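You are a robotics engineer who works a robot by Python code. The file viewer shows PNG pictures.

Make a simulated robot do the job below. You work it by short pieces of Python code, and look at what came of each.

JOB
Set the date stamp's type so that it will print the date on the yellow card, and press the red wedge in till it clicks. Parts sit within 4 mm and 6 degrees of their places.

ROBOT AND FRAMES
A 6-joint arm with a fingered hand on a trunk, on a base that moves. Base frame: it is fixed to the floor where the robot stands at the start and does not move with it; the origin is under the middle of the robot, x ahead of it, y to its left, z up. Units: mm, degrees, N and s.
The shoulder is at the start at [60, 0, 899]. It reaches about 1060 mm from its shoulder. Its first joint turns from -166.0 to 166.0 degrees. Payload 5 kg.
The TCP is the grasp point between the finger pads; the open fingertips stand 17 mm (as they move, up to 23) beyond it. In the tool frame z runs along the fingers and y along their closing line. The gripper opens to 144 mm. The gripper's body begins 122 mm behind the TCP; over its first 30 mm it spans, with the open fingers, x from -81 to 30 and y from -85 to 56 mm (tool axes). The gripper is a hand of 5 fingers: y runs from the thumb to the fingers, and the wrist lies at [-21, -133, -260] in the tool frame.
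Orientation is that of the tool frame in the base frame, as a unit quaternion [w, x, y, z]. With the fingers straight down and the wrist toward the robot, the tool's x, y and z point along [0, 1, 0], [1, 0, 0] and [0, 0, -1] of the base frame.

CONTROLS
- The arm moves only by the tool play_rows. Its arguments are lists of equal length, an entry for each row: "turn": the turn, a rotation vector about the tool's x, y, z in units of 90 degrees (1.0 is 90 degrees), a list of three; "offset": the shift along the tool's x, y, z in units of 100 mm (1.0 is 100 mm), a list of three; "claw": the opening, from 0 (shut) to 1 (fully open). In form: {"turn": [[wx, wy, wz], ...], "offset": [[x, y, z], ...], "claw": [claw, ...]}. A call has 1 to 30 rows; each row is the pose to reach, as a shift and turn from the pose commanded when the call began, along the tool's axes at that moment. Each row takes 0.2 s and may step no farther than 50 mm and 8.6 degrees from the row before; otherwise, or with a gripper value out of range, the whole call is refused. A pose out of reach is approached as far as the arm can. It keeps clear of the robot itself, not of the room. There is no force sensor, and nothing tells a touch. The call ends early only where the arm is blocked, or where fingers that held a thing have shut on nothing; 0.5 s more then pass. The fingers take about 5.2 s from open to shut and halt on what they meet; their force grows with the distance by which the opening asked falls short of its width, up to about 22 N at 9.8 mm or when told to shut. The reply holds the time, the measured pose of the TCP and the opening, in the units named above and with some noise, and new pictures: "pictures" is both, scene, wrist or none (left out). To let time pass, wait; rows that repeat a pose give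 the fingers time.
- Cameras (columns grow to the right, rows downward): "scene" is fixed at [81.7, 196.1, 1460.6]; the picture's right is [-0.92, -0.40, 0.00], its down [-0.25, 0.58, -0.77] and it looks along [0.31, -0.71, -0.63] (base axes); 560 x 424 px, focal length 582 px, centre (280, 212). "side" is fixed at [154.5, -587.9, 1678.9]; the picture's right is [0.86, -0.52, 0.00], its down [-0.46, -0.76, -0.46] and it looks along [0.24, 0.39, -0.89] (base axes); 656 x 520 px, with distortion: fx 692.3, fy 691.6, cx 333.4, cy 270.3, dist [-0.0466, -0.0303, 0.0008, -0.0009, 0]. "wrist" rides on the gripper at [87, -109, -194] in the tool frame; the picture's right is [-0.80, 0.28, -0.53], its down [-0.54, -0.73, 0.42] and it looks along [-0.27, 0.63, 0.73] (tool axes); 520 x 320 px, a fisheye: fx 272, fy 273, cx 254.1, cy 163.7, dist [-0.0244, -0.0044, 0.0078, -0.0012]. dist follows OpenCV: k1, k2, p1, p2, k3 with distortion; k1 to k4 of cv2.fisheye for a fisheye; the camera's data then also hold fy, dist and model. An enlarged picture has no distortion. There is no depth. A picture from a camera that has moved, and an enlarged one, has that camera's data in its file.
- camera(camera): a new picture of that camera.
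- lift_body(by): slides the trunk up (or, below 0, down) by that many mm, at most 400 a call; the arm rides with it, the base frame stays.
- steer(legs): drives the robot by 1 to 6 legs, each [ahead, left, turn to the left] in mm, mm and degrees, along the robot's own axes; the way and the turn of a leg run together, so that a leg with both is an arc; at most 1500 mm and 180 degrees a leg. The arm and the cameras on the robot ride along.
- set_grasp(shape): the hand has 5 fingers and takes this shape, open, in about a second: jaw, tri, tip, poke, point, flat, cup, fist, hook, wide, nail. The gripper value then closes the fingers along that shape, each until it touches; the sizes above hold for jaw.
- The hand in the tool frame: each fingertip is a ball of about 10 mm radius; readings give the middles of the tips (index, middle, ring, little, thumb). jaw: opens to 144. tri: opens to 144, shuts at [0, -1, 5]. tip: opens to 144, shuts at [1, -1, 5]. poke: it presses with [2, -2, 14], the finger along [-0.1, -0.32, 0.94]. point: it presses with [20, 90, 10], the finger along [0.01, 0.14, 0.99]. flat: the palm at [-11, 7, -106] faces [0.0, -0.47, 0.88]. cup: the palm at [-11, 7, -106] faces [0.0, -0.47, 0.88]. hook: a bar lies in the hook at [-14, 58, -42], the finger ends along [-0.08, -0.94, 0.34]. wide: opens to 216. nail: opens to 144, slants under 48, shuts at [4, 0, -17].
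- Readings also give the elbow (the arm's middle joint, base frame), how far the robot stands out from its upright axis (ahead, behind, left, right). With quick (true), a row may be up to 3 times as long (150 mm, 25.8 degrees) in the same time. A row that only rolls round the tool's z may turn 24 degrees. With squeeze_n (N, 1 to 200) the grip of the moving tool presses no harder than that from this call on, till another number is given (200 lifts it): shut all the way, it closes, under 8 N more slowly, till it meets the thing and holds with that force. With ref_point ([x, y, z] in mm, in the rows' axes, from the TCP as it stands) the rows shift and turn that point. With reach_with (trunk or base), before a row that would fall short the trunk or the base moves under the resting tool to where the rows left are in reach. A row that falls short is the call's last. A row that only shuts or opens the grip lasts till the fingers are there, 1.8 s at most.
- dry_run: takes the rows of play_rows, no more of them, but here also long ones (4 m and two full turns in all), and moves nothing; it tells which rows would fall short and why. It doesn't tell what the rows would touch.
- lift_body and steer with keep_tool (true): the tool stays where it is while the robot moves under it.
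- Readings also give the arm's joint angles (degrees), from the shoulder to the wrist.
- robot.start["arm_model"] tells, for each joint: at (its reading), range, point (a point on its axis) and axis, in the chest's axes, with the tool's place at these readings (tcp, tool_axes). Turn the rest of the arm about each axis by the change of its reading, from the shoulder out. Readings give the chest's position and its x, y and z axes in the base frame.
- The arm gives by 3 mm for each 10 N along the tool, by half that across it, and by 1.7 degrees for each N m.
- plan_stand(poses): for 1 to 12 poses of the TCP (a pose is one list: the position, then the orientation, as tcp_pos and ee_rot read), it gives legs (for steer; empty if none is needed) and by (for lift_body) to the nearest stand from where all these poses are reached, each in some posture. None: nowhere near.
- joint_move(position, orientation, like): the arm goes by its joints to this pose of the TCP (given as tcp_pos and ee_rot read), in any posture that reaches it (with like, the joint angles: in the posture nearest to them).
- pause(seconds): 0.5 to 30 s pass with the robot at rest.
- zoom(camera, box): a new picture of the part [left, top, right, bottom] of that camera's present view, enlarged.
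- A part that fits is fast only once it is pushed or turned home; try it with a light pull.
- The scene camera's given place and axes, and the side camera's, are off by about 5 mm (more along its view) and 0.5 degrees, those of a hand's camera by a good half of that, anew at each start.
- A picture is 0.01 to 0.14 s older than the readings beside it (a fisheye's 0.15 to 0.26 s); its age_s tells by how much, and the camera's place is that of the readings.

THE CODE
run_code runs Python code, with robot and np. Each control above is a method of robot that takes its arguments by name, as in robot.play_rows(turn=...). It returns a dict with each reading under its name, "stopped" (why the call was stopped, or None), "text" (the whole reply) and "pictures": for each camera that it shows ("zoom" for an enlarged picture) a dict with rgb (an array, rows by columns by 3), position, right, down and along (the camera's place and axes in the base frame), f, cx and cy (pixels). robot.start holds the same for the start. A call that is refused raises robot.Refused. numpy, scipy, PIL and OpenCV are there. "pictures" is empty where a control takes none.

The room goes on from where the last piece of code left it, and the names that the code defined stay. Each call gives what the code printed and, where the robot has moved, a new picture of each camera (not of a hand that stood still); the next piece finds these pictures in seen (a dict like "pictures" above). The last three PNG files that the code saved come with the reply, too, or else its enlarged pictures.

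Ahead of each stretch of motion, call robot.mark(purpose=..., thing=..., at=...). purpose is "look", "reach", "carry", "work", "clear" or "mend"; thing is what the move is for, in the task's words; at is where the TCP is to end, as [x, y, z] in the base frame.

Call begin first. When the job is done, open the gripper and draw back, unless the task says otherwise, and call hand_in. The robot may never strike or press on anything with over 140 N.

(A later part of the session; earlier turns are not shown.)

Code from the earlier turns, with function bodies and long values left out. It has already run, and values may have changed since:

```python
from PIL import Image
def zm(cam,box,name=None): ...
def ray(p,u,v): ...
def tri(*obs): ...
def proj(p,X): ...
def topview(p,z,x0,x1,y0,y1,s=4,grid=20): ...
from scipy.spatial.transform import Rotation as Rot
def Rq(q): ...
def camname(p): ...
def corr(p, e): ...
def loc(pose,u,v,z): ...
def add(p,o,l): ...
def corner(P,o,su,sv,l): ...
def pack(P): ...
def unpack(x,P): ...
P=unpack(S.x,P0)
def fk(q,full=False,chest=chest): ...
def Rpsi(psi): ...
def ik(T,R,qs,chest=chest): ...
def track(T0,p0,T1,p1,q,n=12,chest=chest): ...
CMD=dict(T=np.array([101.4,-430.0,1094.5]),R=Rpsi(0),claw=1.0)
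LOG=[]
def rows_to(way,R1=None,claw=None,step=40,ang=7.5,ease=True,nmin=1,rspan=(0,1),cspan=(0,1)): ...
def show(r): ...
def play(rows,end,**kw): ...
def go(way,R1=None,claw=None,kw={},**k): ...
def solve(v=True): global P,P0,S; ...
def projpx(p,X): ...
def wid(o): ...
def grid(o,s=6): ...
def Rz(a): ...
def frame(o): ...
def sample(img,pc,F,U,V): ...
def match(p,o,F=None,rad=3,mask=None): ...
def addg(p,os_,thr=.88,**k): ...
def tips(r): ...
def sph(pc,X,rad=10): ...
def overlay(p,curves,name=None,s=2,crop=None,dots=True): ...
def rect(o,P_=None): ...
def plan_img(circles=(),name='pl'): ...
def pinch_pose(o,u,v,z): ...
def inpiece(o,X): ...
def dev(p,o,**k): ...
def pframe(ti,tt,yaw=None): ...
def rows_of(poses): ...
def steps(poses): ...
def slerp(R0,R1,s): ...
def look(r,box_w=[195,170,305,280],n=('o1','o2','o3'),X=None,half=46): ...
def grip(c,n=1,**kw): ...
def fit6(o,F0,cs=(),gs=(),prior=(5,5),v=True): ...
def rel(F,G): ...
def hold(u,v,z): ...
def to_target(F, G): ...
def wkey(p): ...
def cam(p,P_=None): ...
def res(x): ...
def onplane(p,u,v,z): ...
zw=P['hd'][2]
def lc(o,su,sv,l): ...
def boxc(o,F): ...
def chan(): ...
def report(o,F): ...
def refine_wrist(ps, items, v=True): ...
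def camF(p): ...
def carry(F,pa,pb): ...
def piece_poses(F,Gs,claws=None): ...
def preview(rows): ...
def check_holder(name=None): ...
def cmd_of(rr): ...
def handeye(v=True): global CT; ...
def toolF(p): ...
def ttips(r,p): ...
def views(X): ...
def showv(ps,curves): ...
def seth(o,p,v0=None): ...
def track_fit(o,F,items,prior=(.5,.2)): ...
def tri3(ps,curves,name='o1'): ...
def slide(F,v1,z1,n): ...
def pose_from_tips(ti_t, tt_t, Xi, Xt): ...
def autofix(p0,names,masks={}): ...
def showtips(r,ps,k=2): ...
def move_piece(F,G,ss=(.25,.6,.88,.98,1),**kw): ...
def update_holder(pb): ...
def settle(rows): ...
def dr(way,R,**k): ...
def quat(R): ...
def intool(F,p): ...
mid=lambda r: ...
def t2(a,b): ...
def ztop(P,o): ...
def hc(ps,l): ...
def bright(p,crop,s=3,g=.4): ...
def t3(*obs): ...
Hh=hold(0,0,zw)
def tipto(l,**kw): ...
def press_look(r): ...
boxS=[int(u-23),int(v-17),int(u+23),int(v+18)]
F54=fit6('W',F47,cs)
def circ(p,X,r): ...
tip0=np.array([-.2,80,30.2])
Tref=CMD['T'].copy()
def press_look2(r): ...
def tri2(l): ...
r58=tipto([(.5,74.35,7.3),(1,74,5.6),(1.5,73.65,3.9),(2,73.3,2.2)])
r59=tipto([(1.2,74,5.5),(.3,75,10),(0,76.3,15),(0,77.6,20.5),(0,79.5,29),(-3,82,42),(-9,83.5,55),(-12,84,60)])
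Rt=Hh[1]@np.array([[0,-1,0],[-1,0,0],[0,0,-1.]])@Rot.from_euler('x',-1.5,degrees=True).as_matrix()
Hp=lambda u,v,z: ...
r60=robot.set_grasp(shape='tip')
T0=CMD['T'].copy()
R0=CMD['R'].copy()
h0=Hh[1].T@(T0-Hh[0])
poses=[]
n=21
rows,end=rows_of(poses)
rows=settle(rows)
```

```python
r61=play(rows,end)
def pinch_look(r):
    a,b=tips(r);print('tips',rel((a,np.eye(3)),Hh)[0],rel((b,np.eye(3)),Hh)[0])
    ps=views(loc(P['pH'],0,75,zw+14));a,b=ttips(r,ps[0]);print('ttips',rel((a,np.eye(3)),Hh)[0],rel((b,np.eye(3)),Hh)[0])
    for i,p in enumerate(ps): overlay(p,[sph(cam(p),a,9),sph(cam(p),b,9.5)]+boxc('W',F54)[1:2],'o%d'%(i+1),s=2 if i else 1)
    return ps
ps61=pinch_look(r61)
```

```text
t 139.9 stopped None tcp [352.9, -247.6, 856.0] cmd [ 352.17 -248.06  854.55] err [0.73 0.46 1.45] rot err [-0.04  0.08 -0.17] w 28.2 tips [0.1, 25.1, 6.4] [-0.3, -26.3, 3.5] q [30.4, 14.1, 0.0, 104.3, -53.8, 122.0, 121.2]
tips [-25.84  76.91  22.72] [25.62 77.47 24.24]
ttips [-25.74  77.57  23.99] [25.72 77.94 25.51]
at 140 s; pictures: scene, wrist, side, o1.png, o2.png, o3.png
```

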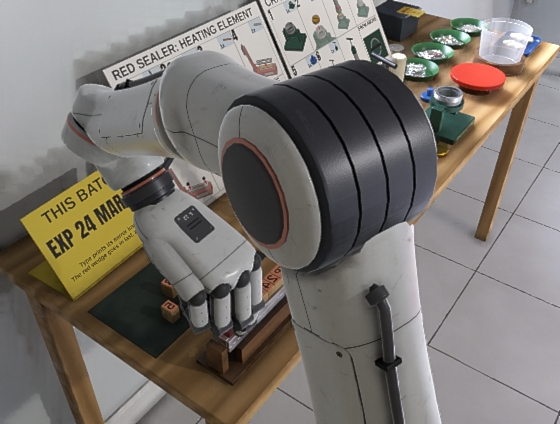

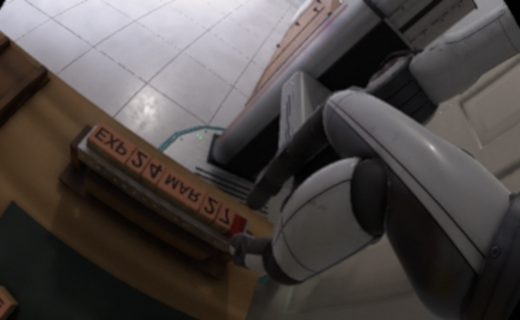

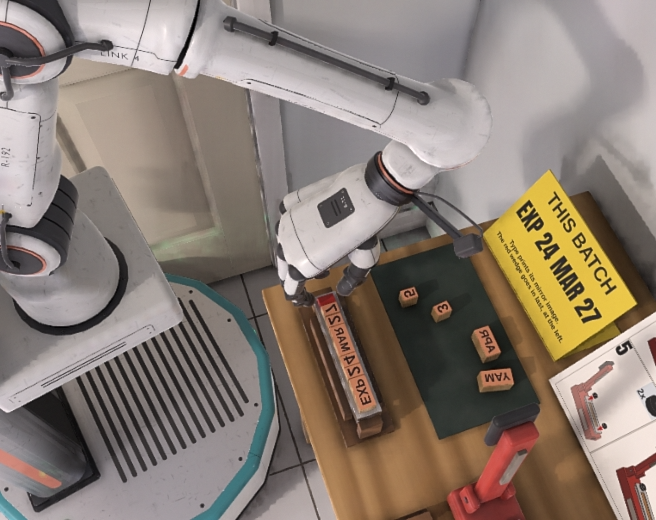

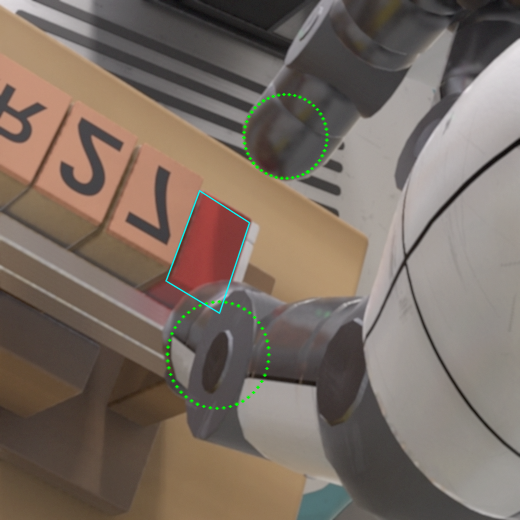

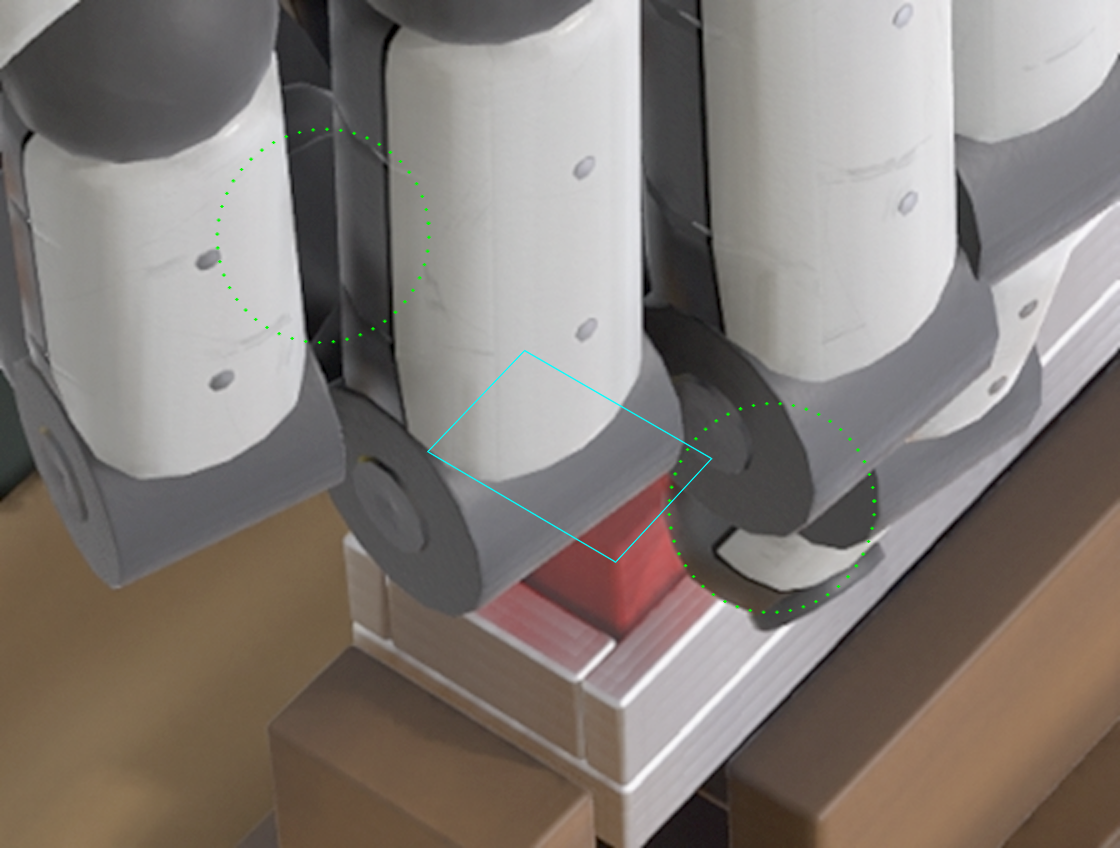

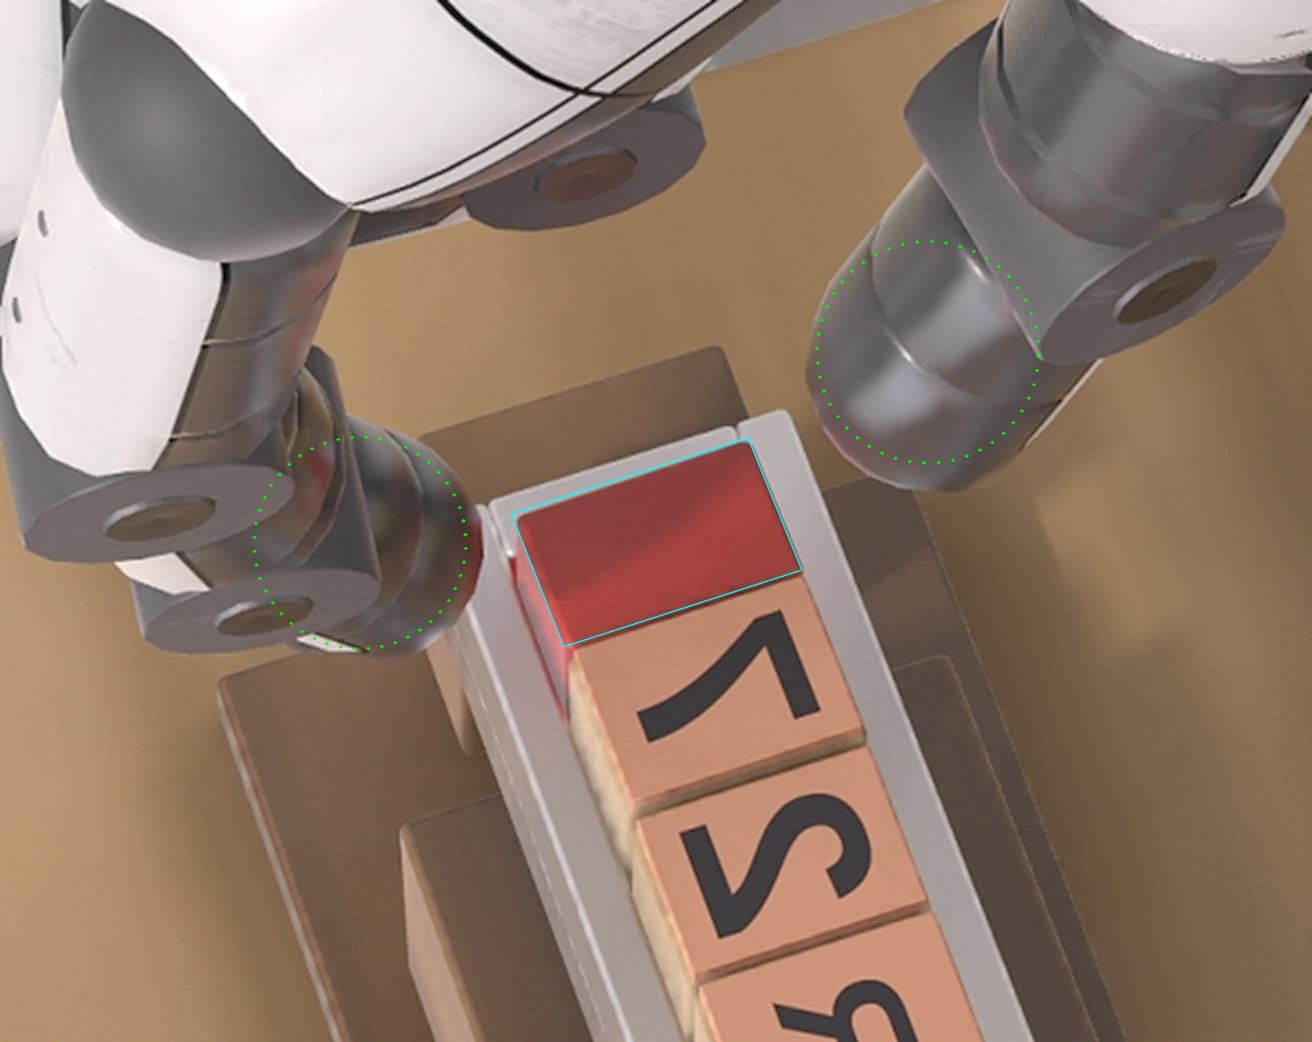

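```python
Tg=CMD['T']+Hh[1]@np.array([-1.1,-1.3,-13.6]);T0=CMD['T'].copy()
poses=[(T0+(Tg-T0)*a,Rt,0.22) for a in(.3,.65,.9,1)]+[(Tg,Rt,0.118)]
r62=play(*rows_of(poses),squeeze_n=4)
ps62=pinch_look(r62)
pa,pb=check_holder();print('2a',dev(pb,'2a_h'),'MAR',dev(pa,'MAR_h'),'2b',dev(pa,'2b_h'),'7',dev(pa,'7_h'))
kd62=zm('side',[305,282,349,317]);ks62=zm('scene',boxS)
```

```text
t 141.6 stopped None tcp [352.3, -249.8, 842.6] cmd [ 350.83 -249.1   840.95] err [ 1.47 -0.7   1.65] rot err [-0.04  0.08 -0.17] w 16.8 tips [2.8, 18.9, 5.7] [-0.8, -21.6, 4.8] q [30.6, 14.8, 0.0, 105.3, -52.2, 119.2, 123.0]
tips [-19.76  71.96   9.86] [20.74 75.68  9.67]
ttips [-20.9   74.35   8.96] [19.61 77.91  8.76]
EXP (array([ 0.37, -0.16]), 0.18, np.float64(1.0))
2a (array([-0.49, -0.13]), 0.59, np.float64(1.0)) MAR (array([-0.2 ,  0.04]), 0.53, np.float64(1.0)) 2b (array([-0.5 , -0.11]), -0.04, np.float64(1.0)) 7 (array([ 0.14, -0.52]), 0.3, np.float64(1.0))
at 142 s; pictures: scene, wrist, side, o1.png, o2.png, o3.png
```

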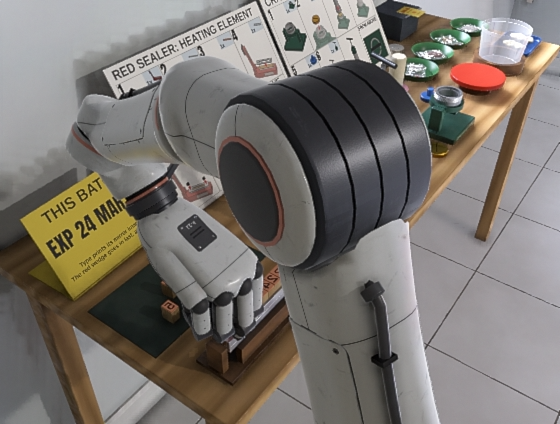

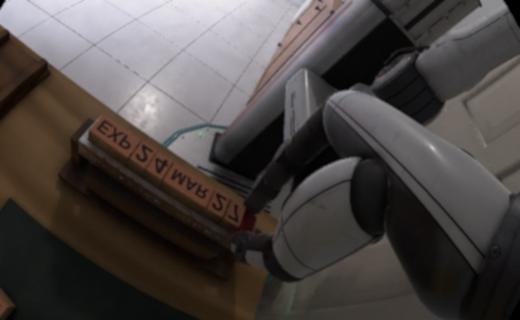

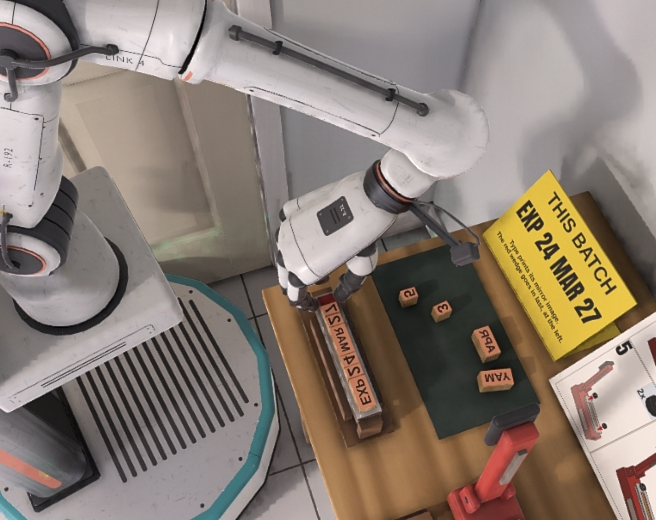

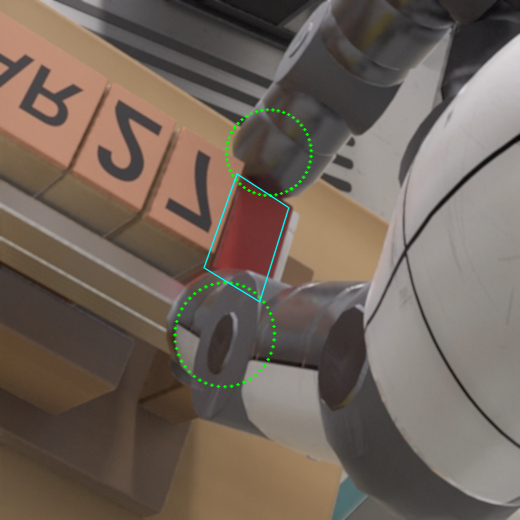

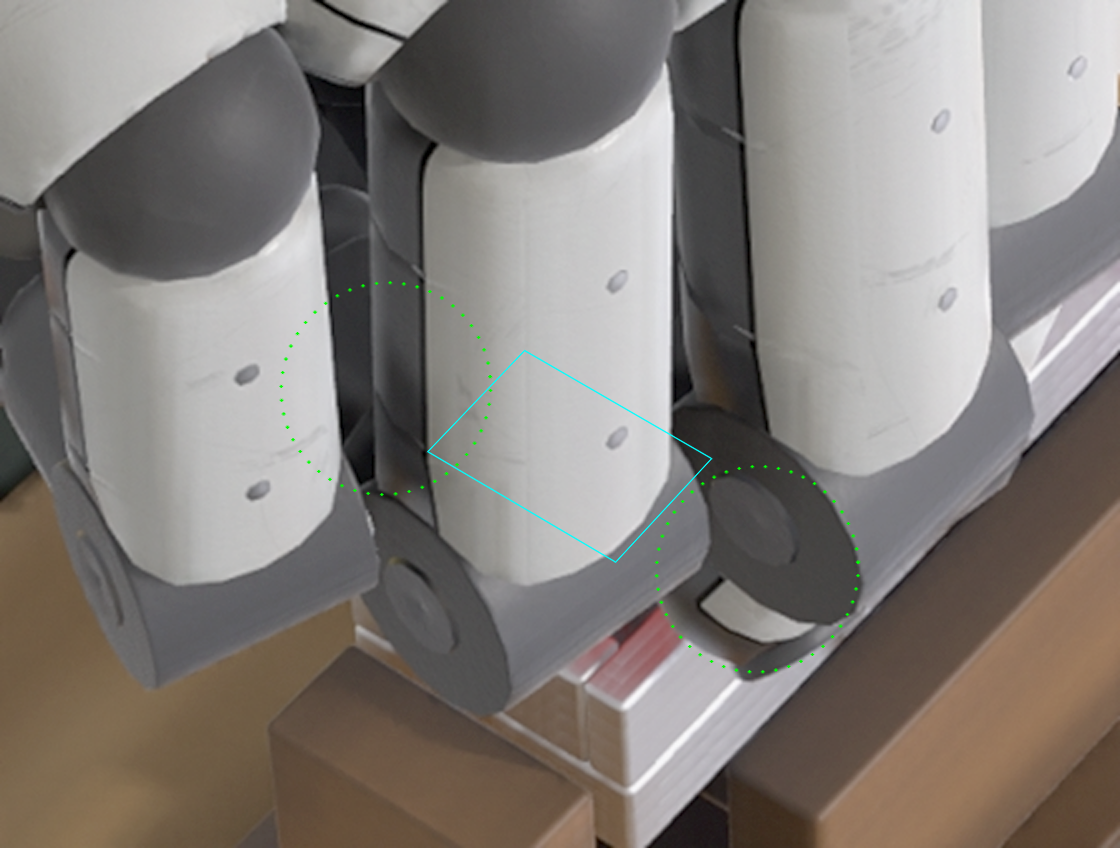

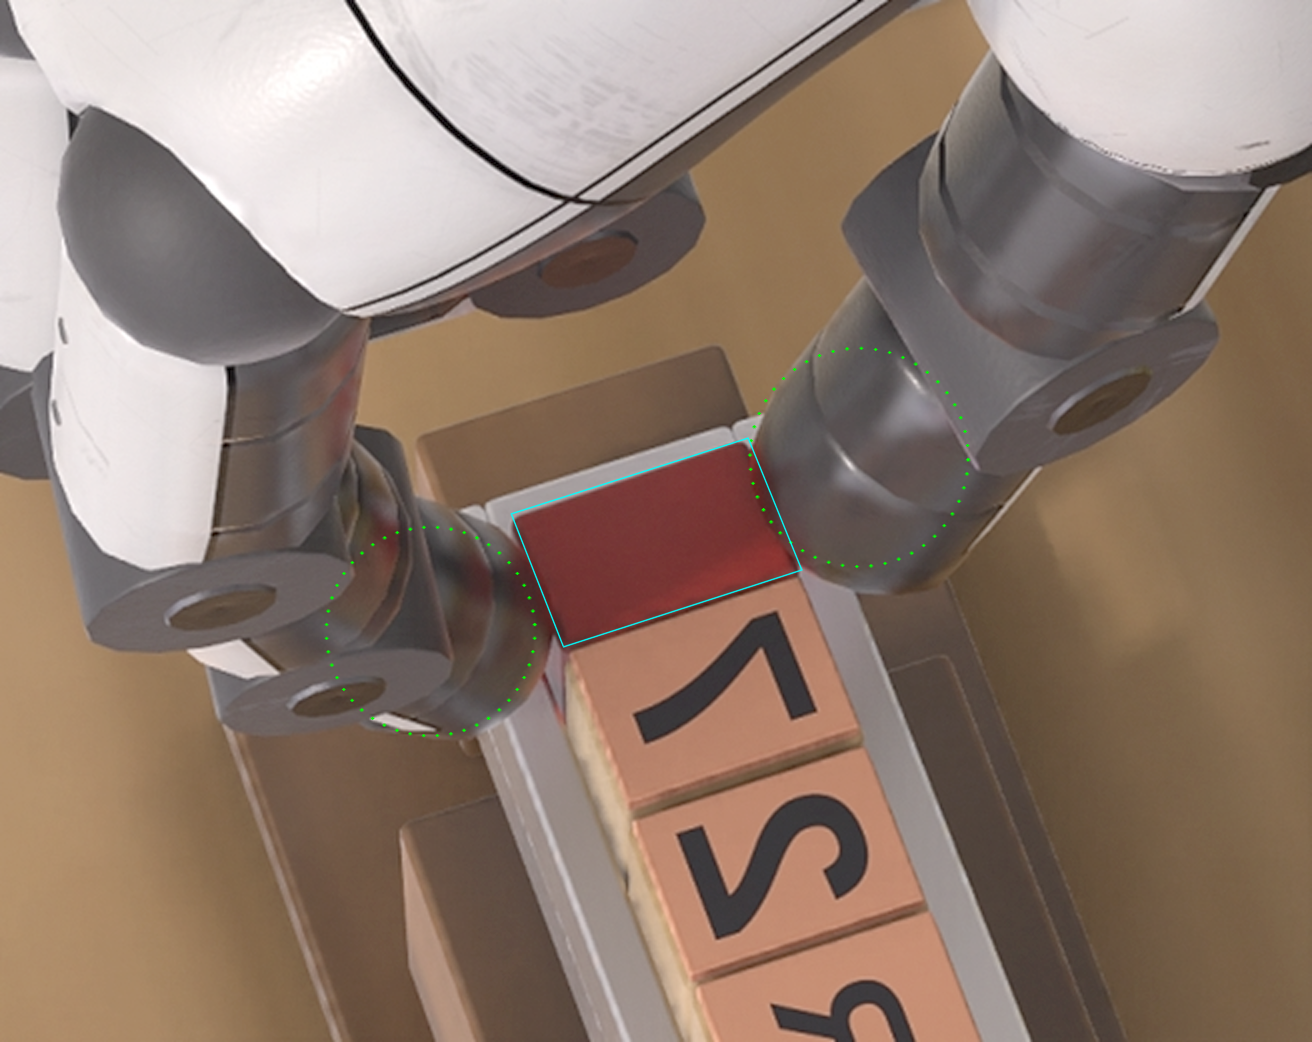

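```python
robot.mark(purpose='work',thing='red wedge',at=(Tg+[0,0,3.5]).round(1).tolist())
r63=play(*rows_of([(Tg+Hh[1]@np.array([0,-.3*z,z]),Rt,0.118) for z in(.7,1.7,2.7,3.5)]))
pa,pb=check_holder();print('2a',dev(pb,'2a_h'),'MAR',dev(pa,'MAR_h'),'2b',dev(pa,'2b_h'),'7',dev(pa,'7_h'))
kd63=zm('side',[305,282,349,317]);ks63=zm('scene',boxS)
cv=boxc('W',F54)[1:2]+chan()
Image.fromarray(np.concatenate([overlay(kd62,cv,s=1),overlay(kd63,cv,s=1)],1)).save('o1.png')
Image.fromarray(np.concatenate([overlay(ks62,cv,s=1),overlay(ks63,cv,s=1)],1)).save('o2.png')
Image.fromarray(np.concatenate([overlay(ps62[0],[],s=1),overlay(zm('wrist',[195,170,305,280]),[],s=1)],1)).save('o3.png')
```

```text
t 142.9 stopped None tcp [351.7, -249.2, 845.5] cmd [ 350.61 -250.13  844.45] err [1.09 0.93 1.05] rot err [-0.06 -0.08 -0.17] w 21.4 tips [1.4, 18.1, 5.3] [0.2, -22.3, 4.2] q [30.8, 14.6, 0.0, 105.2, -52.5, 119.7, 122.6]
EXP (array([-0.9 , -0.66]), -0.13, np.float64(1.0))
2a (array([-1.54, -0.48]), 0.57, np.float64(1.0)) MAR (array([-0.97,  0.04]), 0.23, np.float64(1.0)) 2b (array([-1.07,  0.18]), -0.03, np.float64(1.0)) 7 (array([-0.31, -0.06]), 0.35, np.float64(1.0))
at 143 s; pictures: scene, wrist, side, o1.png, o2.png, o3.png
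```

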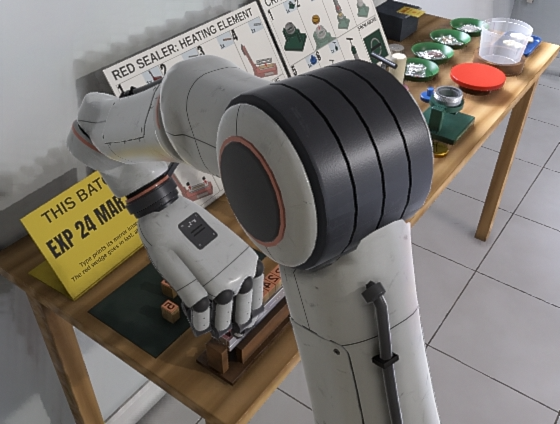

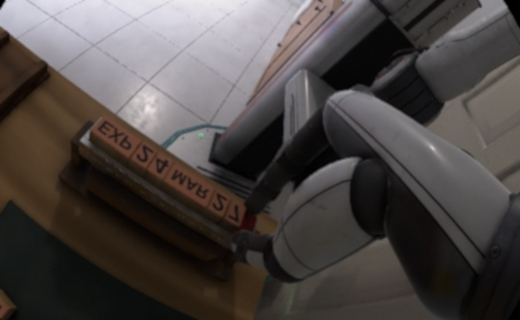

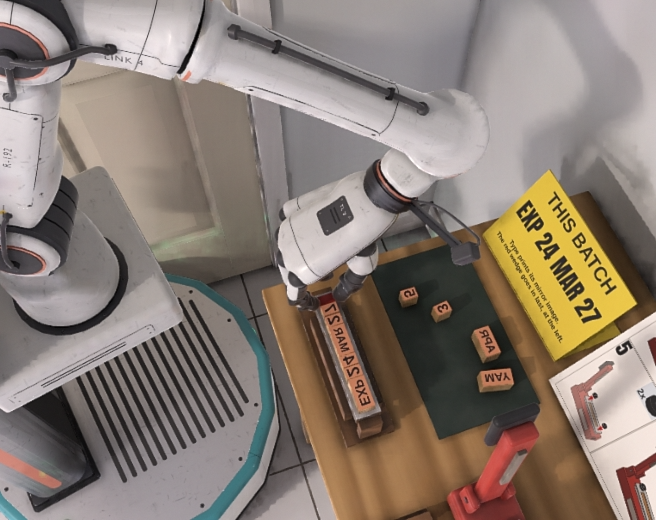

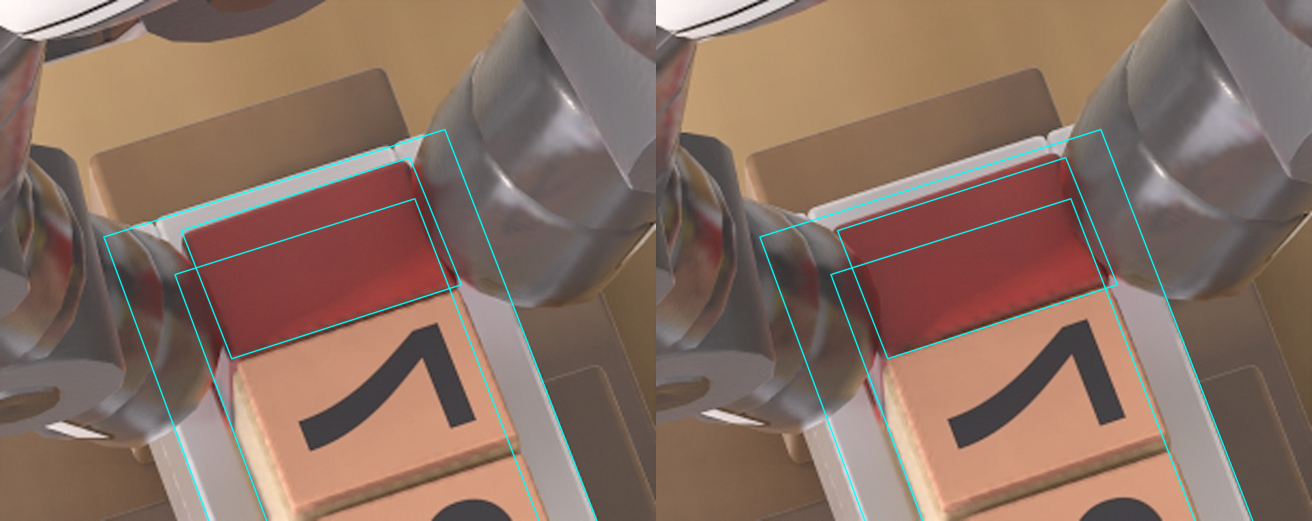

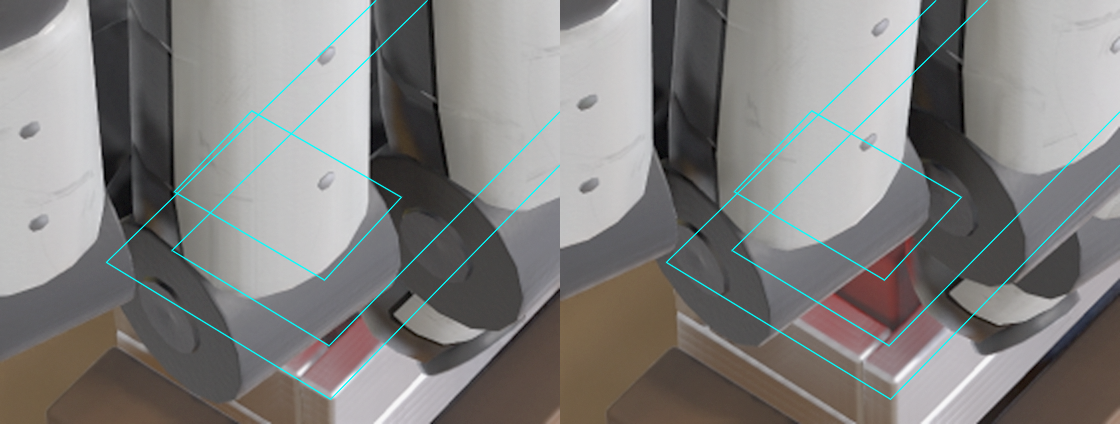

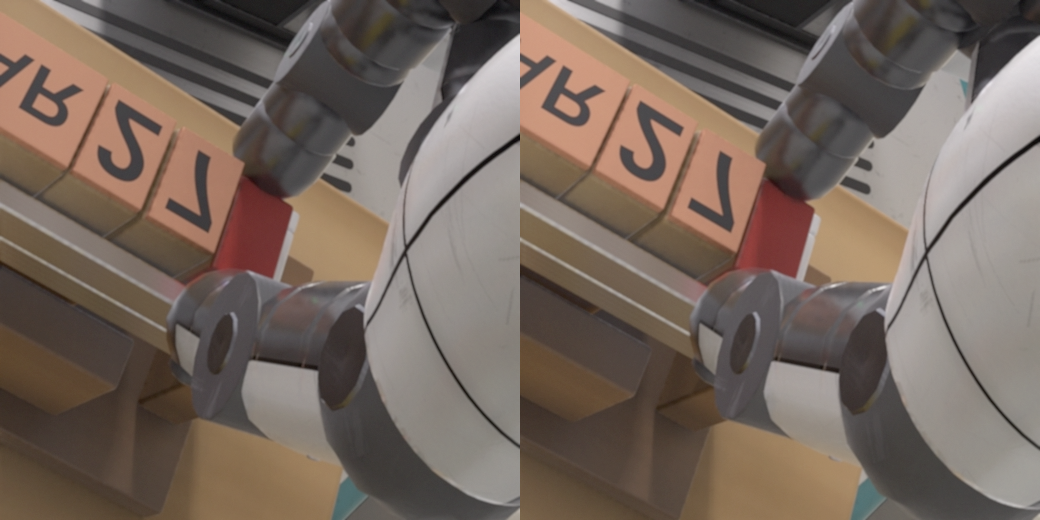

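```python
Tend=Hp(0,115,150)
robot.mark(purpose='work',thing='red wedge',at=Tg.round(1).tolist())
r64=play(*rows_of([(Tg+Hh[1]@np.array([0,-.3*z,z]),Rt,0.118) for z in(2.4,1.1,0)]))
robot.mark(purpose='clear',thing='red wedge',at=Tend.round(1).tolist())
poses=[(Tg,Rt,0.27)];n=19
for i in range(1,n+1):
    t=i/n;s=.35*t+.65*t*t*(3-2*t);d=Hh[1].T@(Tend-Tg)
    poses.append((Tg+Hh[1]@np.array([d[0]*s*s,d[1]*s*s,d[2]*s]),Rt,0.27+0.73*t))
rows,end=rows_of(poses)
t=robot.dry_run(**rows)['text'].split('\n')[0];print(t)
if 'every row' in t:
    r65=play(rows,end)
    pa,pb=check_holder('o1');print('2a',dev(pb,'2a_h'),'4',dev(pb,'4_h'),'MAR',dev(pa,'MAR_h'),'2b',dev(pa,'2b_h'),'7',dev(pa,'7_h'))
    overlay(zm('scene',boxS),boxc('W',F54)[1:2]+chan(),'o2',s=2)
```

```text
t 143.7 stopped None tcp [351.3, -247.8, 842.0] cmd [ 350.83 -249.1   840.95] err [0.47 1.3  1.05] rot err [-0.04  0.08 -0.17] w 21.5 tips [1.4, 18.1, 5.3] [0.2, -22.3, 4.2] q [30.6, 14.7, 0.0, 105.5, -52.1, 119.1, 123.1]
every row is in reach
t 149.0 stopped None tcp [361.6, -208.8, 978.7] cmd [ 361.2  -210.61  977.55] err [0.4  1.81 1.15] rot err [-0.04  0.08 -0.17] w 134.8 tips [-0.4, 81.9, 3.9] [0.1, -82.8, 3.0] q [26.1, 7.3, 0.0, 95.0, -74.8, 153.7, 99.5]
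EXP (array([0.46, 0.59]), 0.21, np.float64(1.0))
2a (array([-0.41,  0.59]), 0.63, np.float64(1.0)) 4 (array([-0.05,  0.69]), 0.67, np.float64(1.0)) MAR (array([-0.17,  0.78]), 0.55, np.float64(1.0)) 2b (array([-0.48,  0.58]), -0.04, np.float64(1.0)) 7 (array([0.21, 0.16]), 0.33, np.float64(1.0))
at 149 s; pictures: scene, wrist, side, o1.png, o2.png
```

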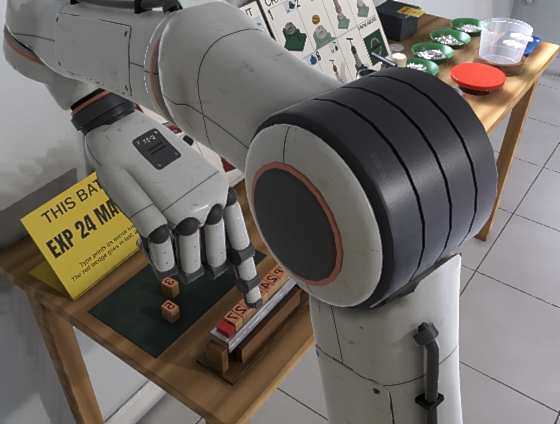

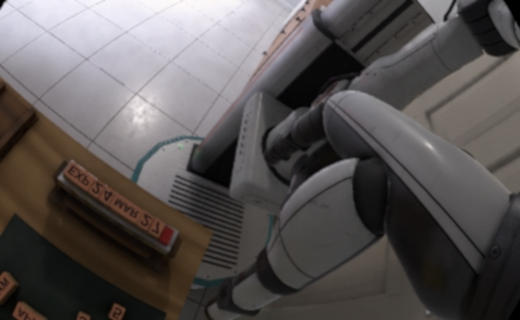

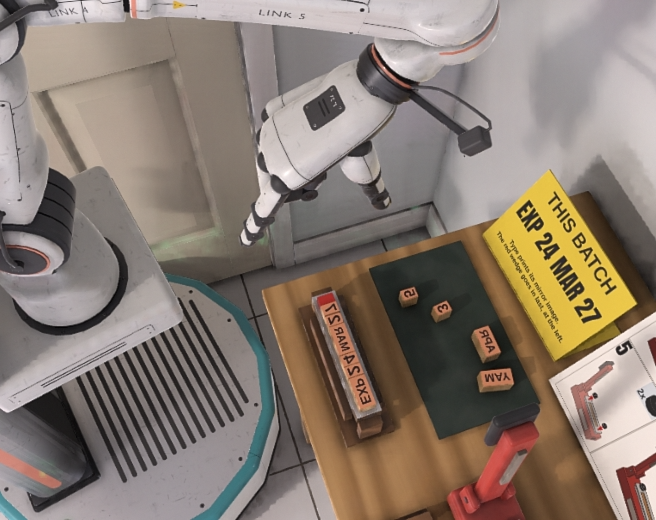

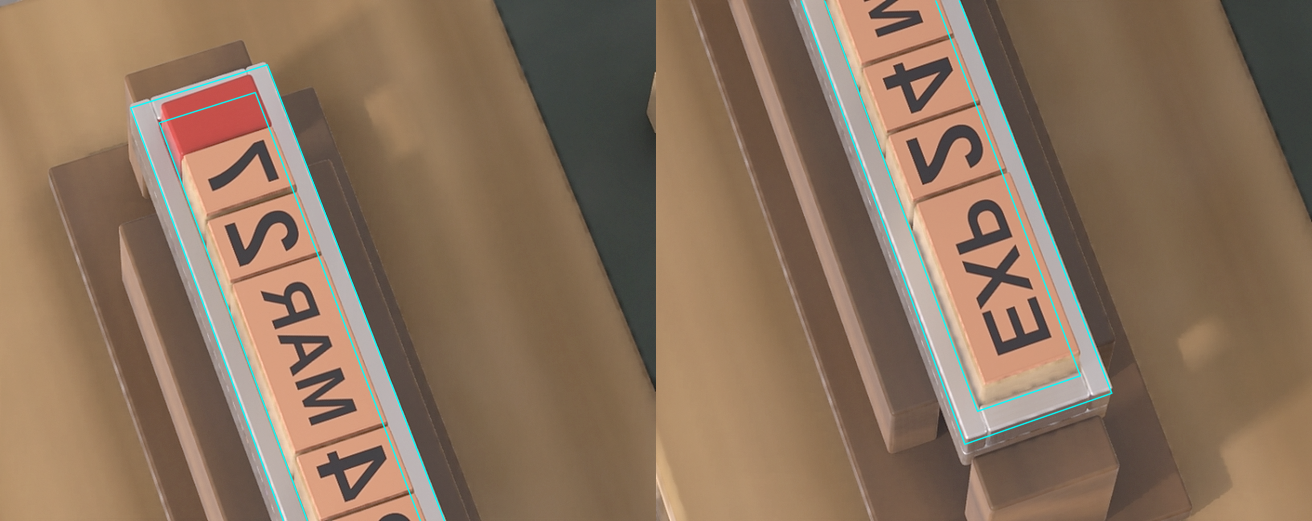

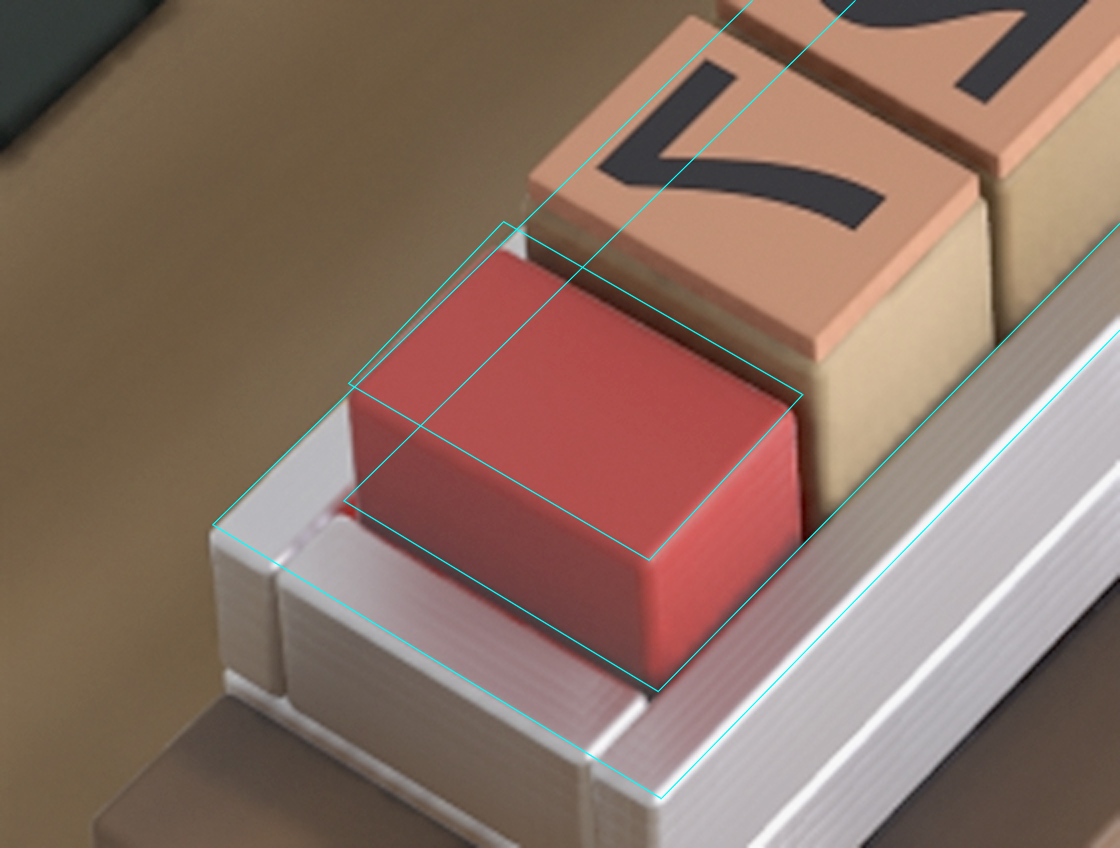

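```python
p=zm('side',[255,280,435,423]);im=Image.fromarray(p['rgb']).rotate(70,Image.BICUBIC,expand=False).transpose(Image.FLIP_LEFT_RIGHT)
c=zm('side',[430,170,656,350]);ic=Image.fromarray(c['rgb']).rotate(55,Image.BICUBIC)
Image.fromarray(np.concatenate([np.array(im)[:500],np.array(ic)[:500]],1)).save('f1.png')
n=robot.camera(camera='side')['pictures']['side']
Image.fromarray(np.concatenate([robot.start['pictures']['side']['rgb'],n['rgb']],1)).save('f2.png')
```

```text
at 149 s; pictures: f1.png, f2.png
```

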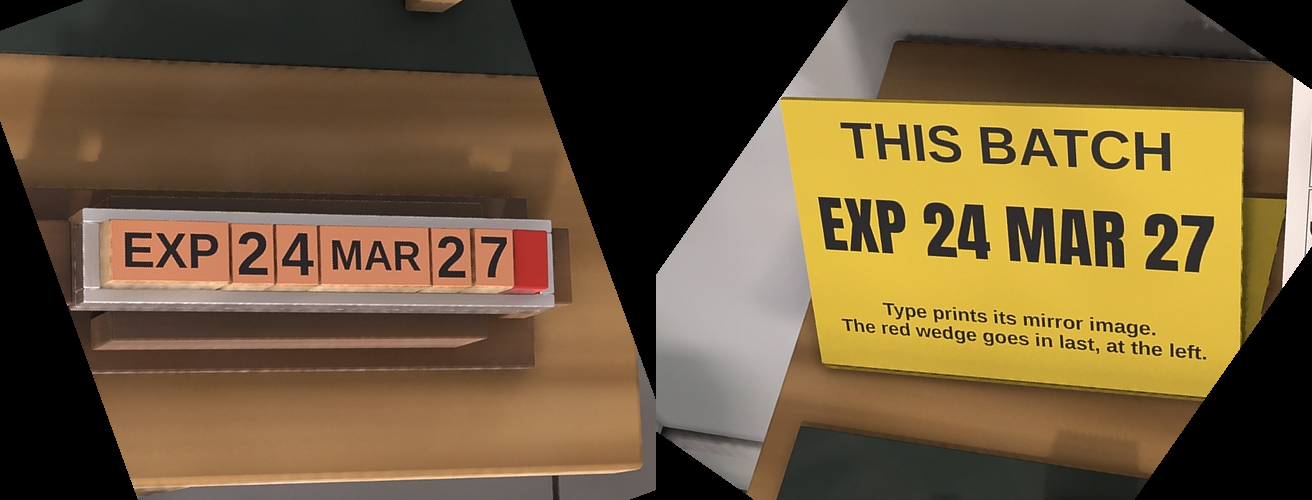

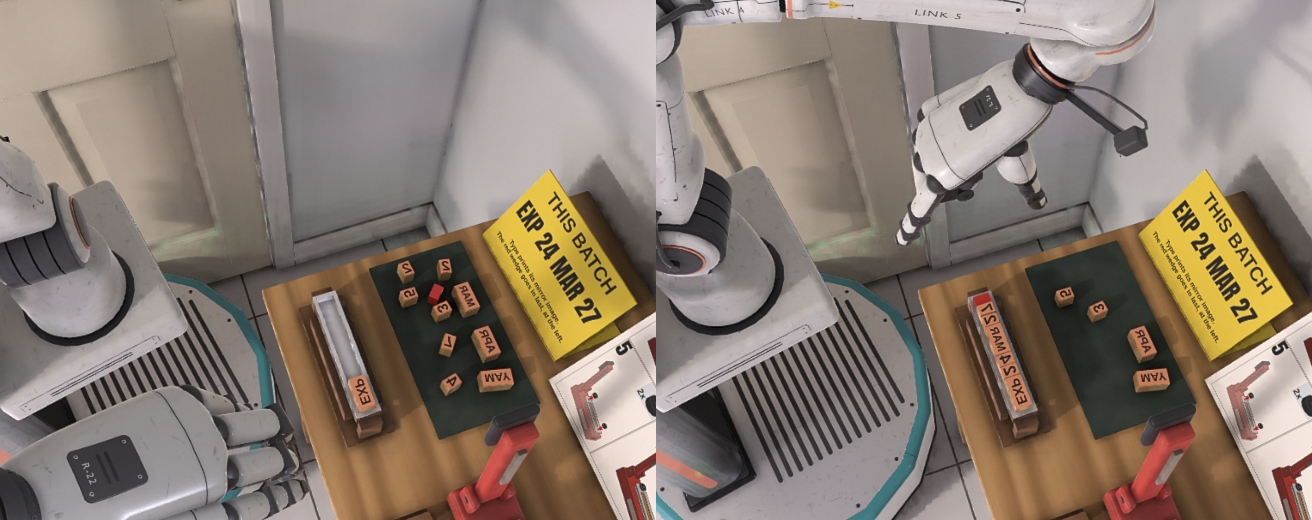

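Request:
hand_in()

```text
Handed in.
```

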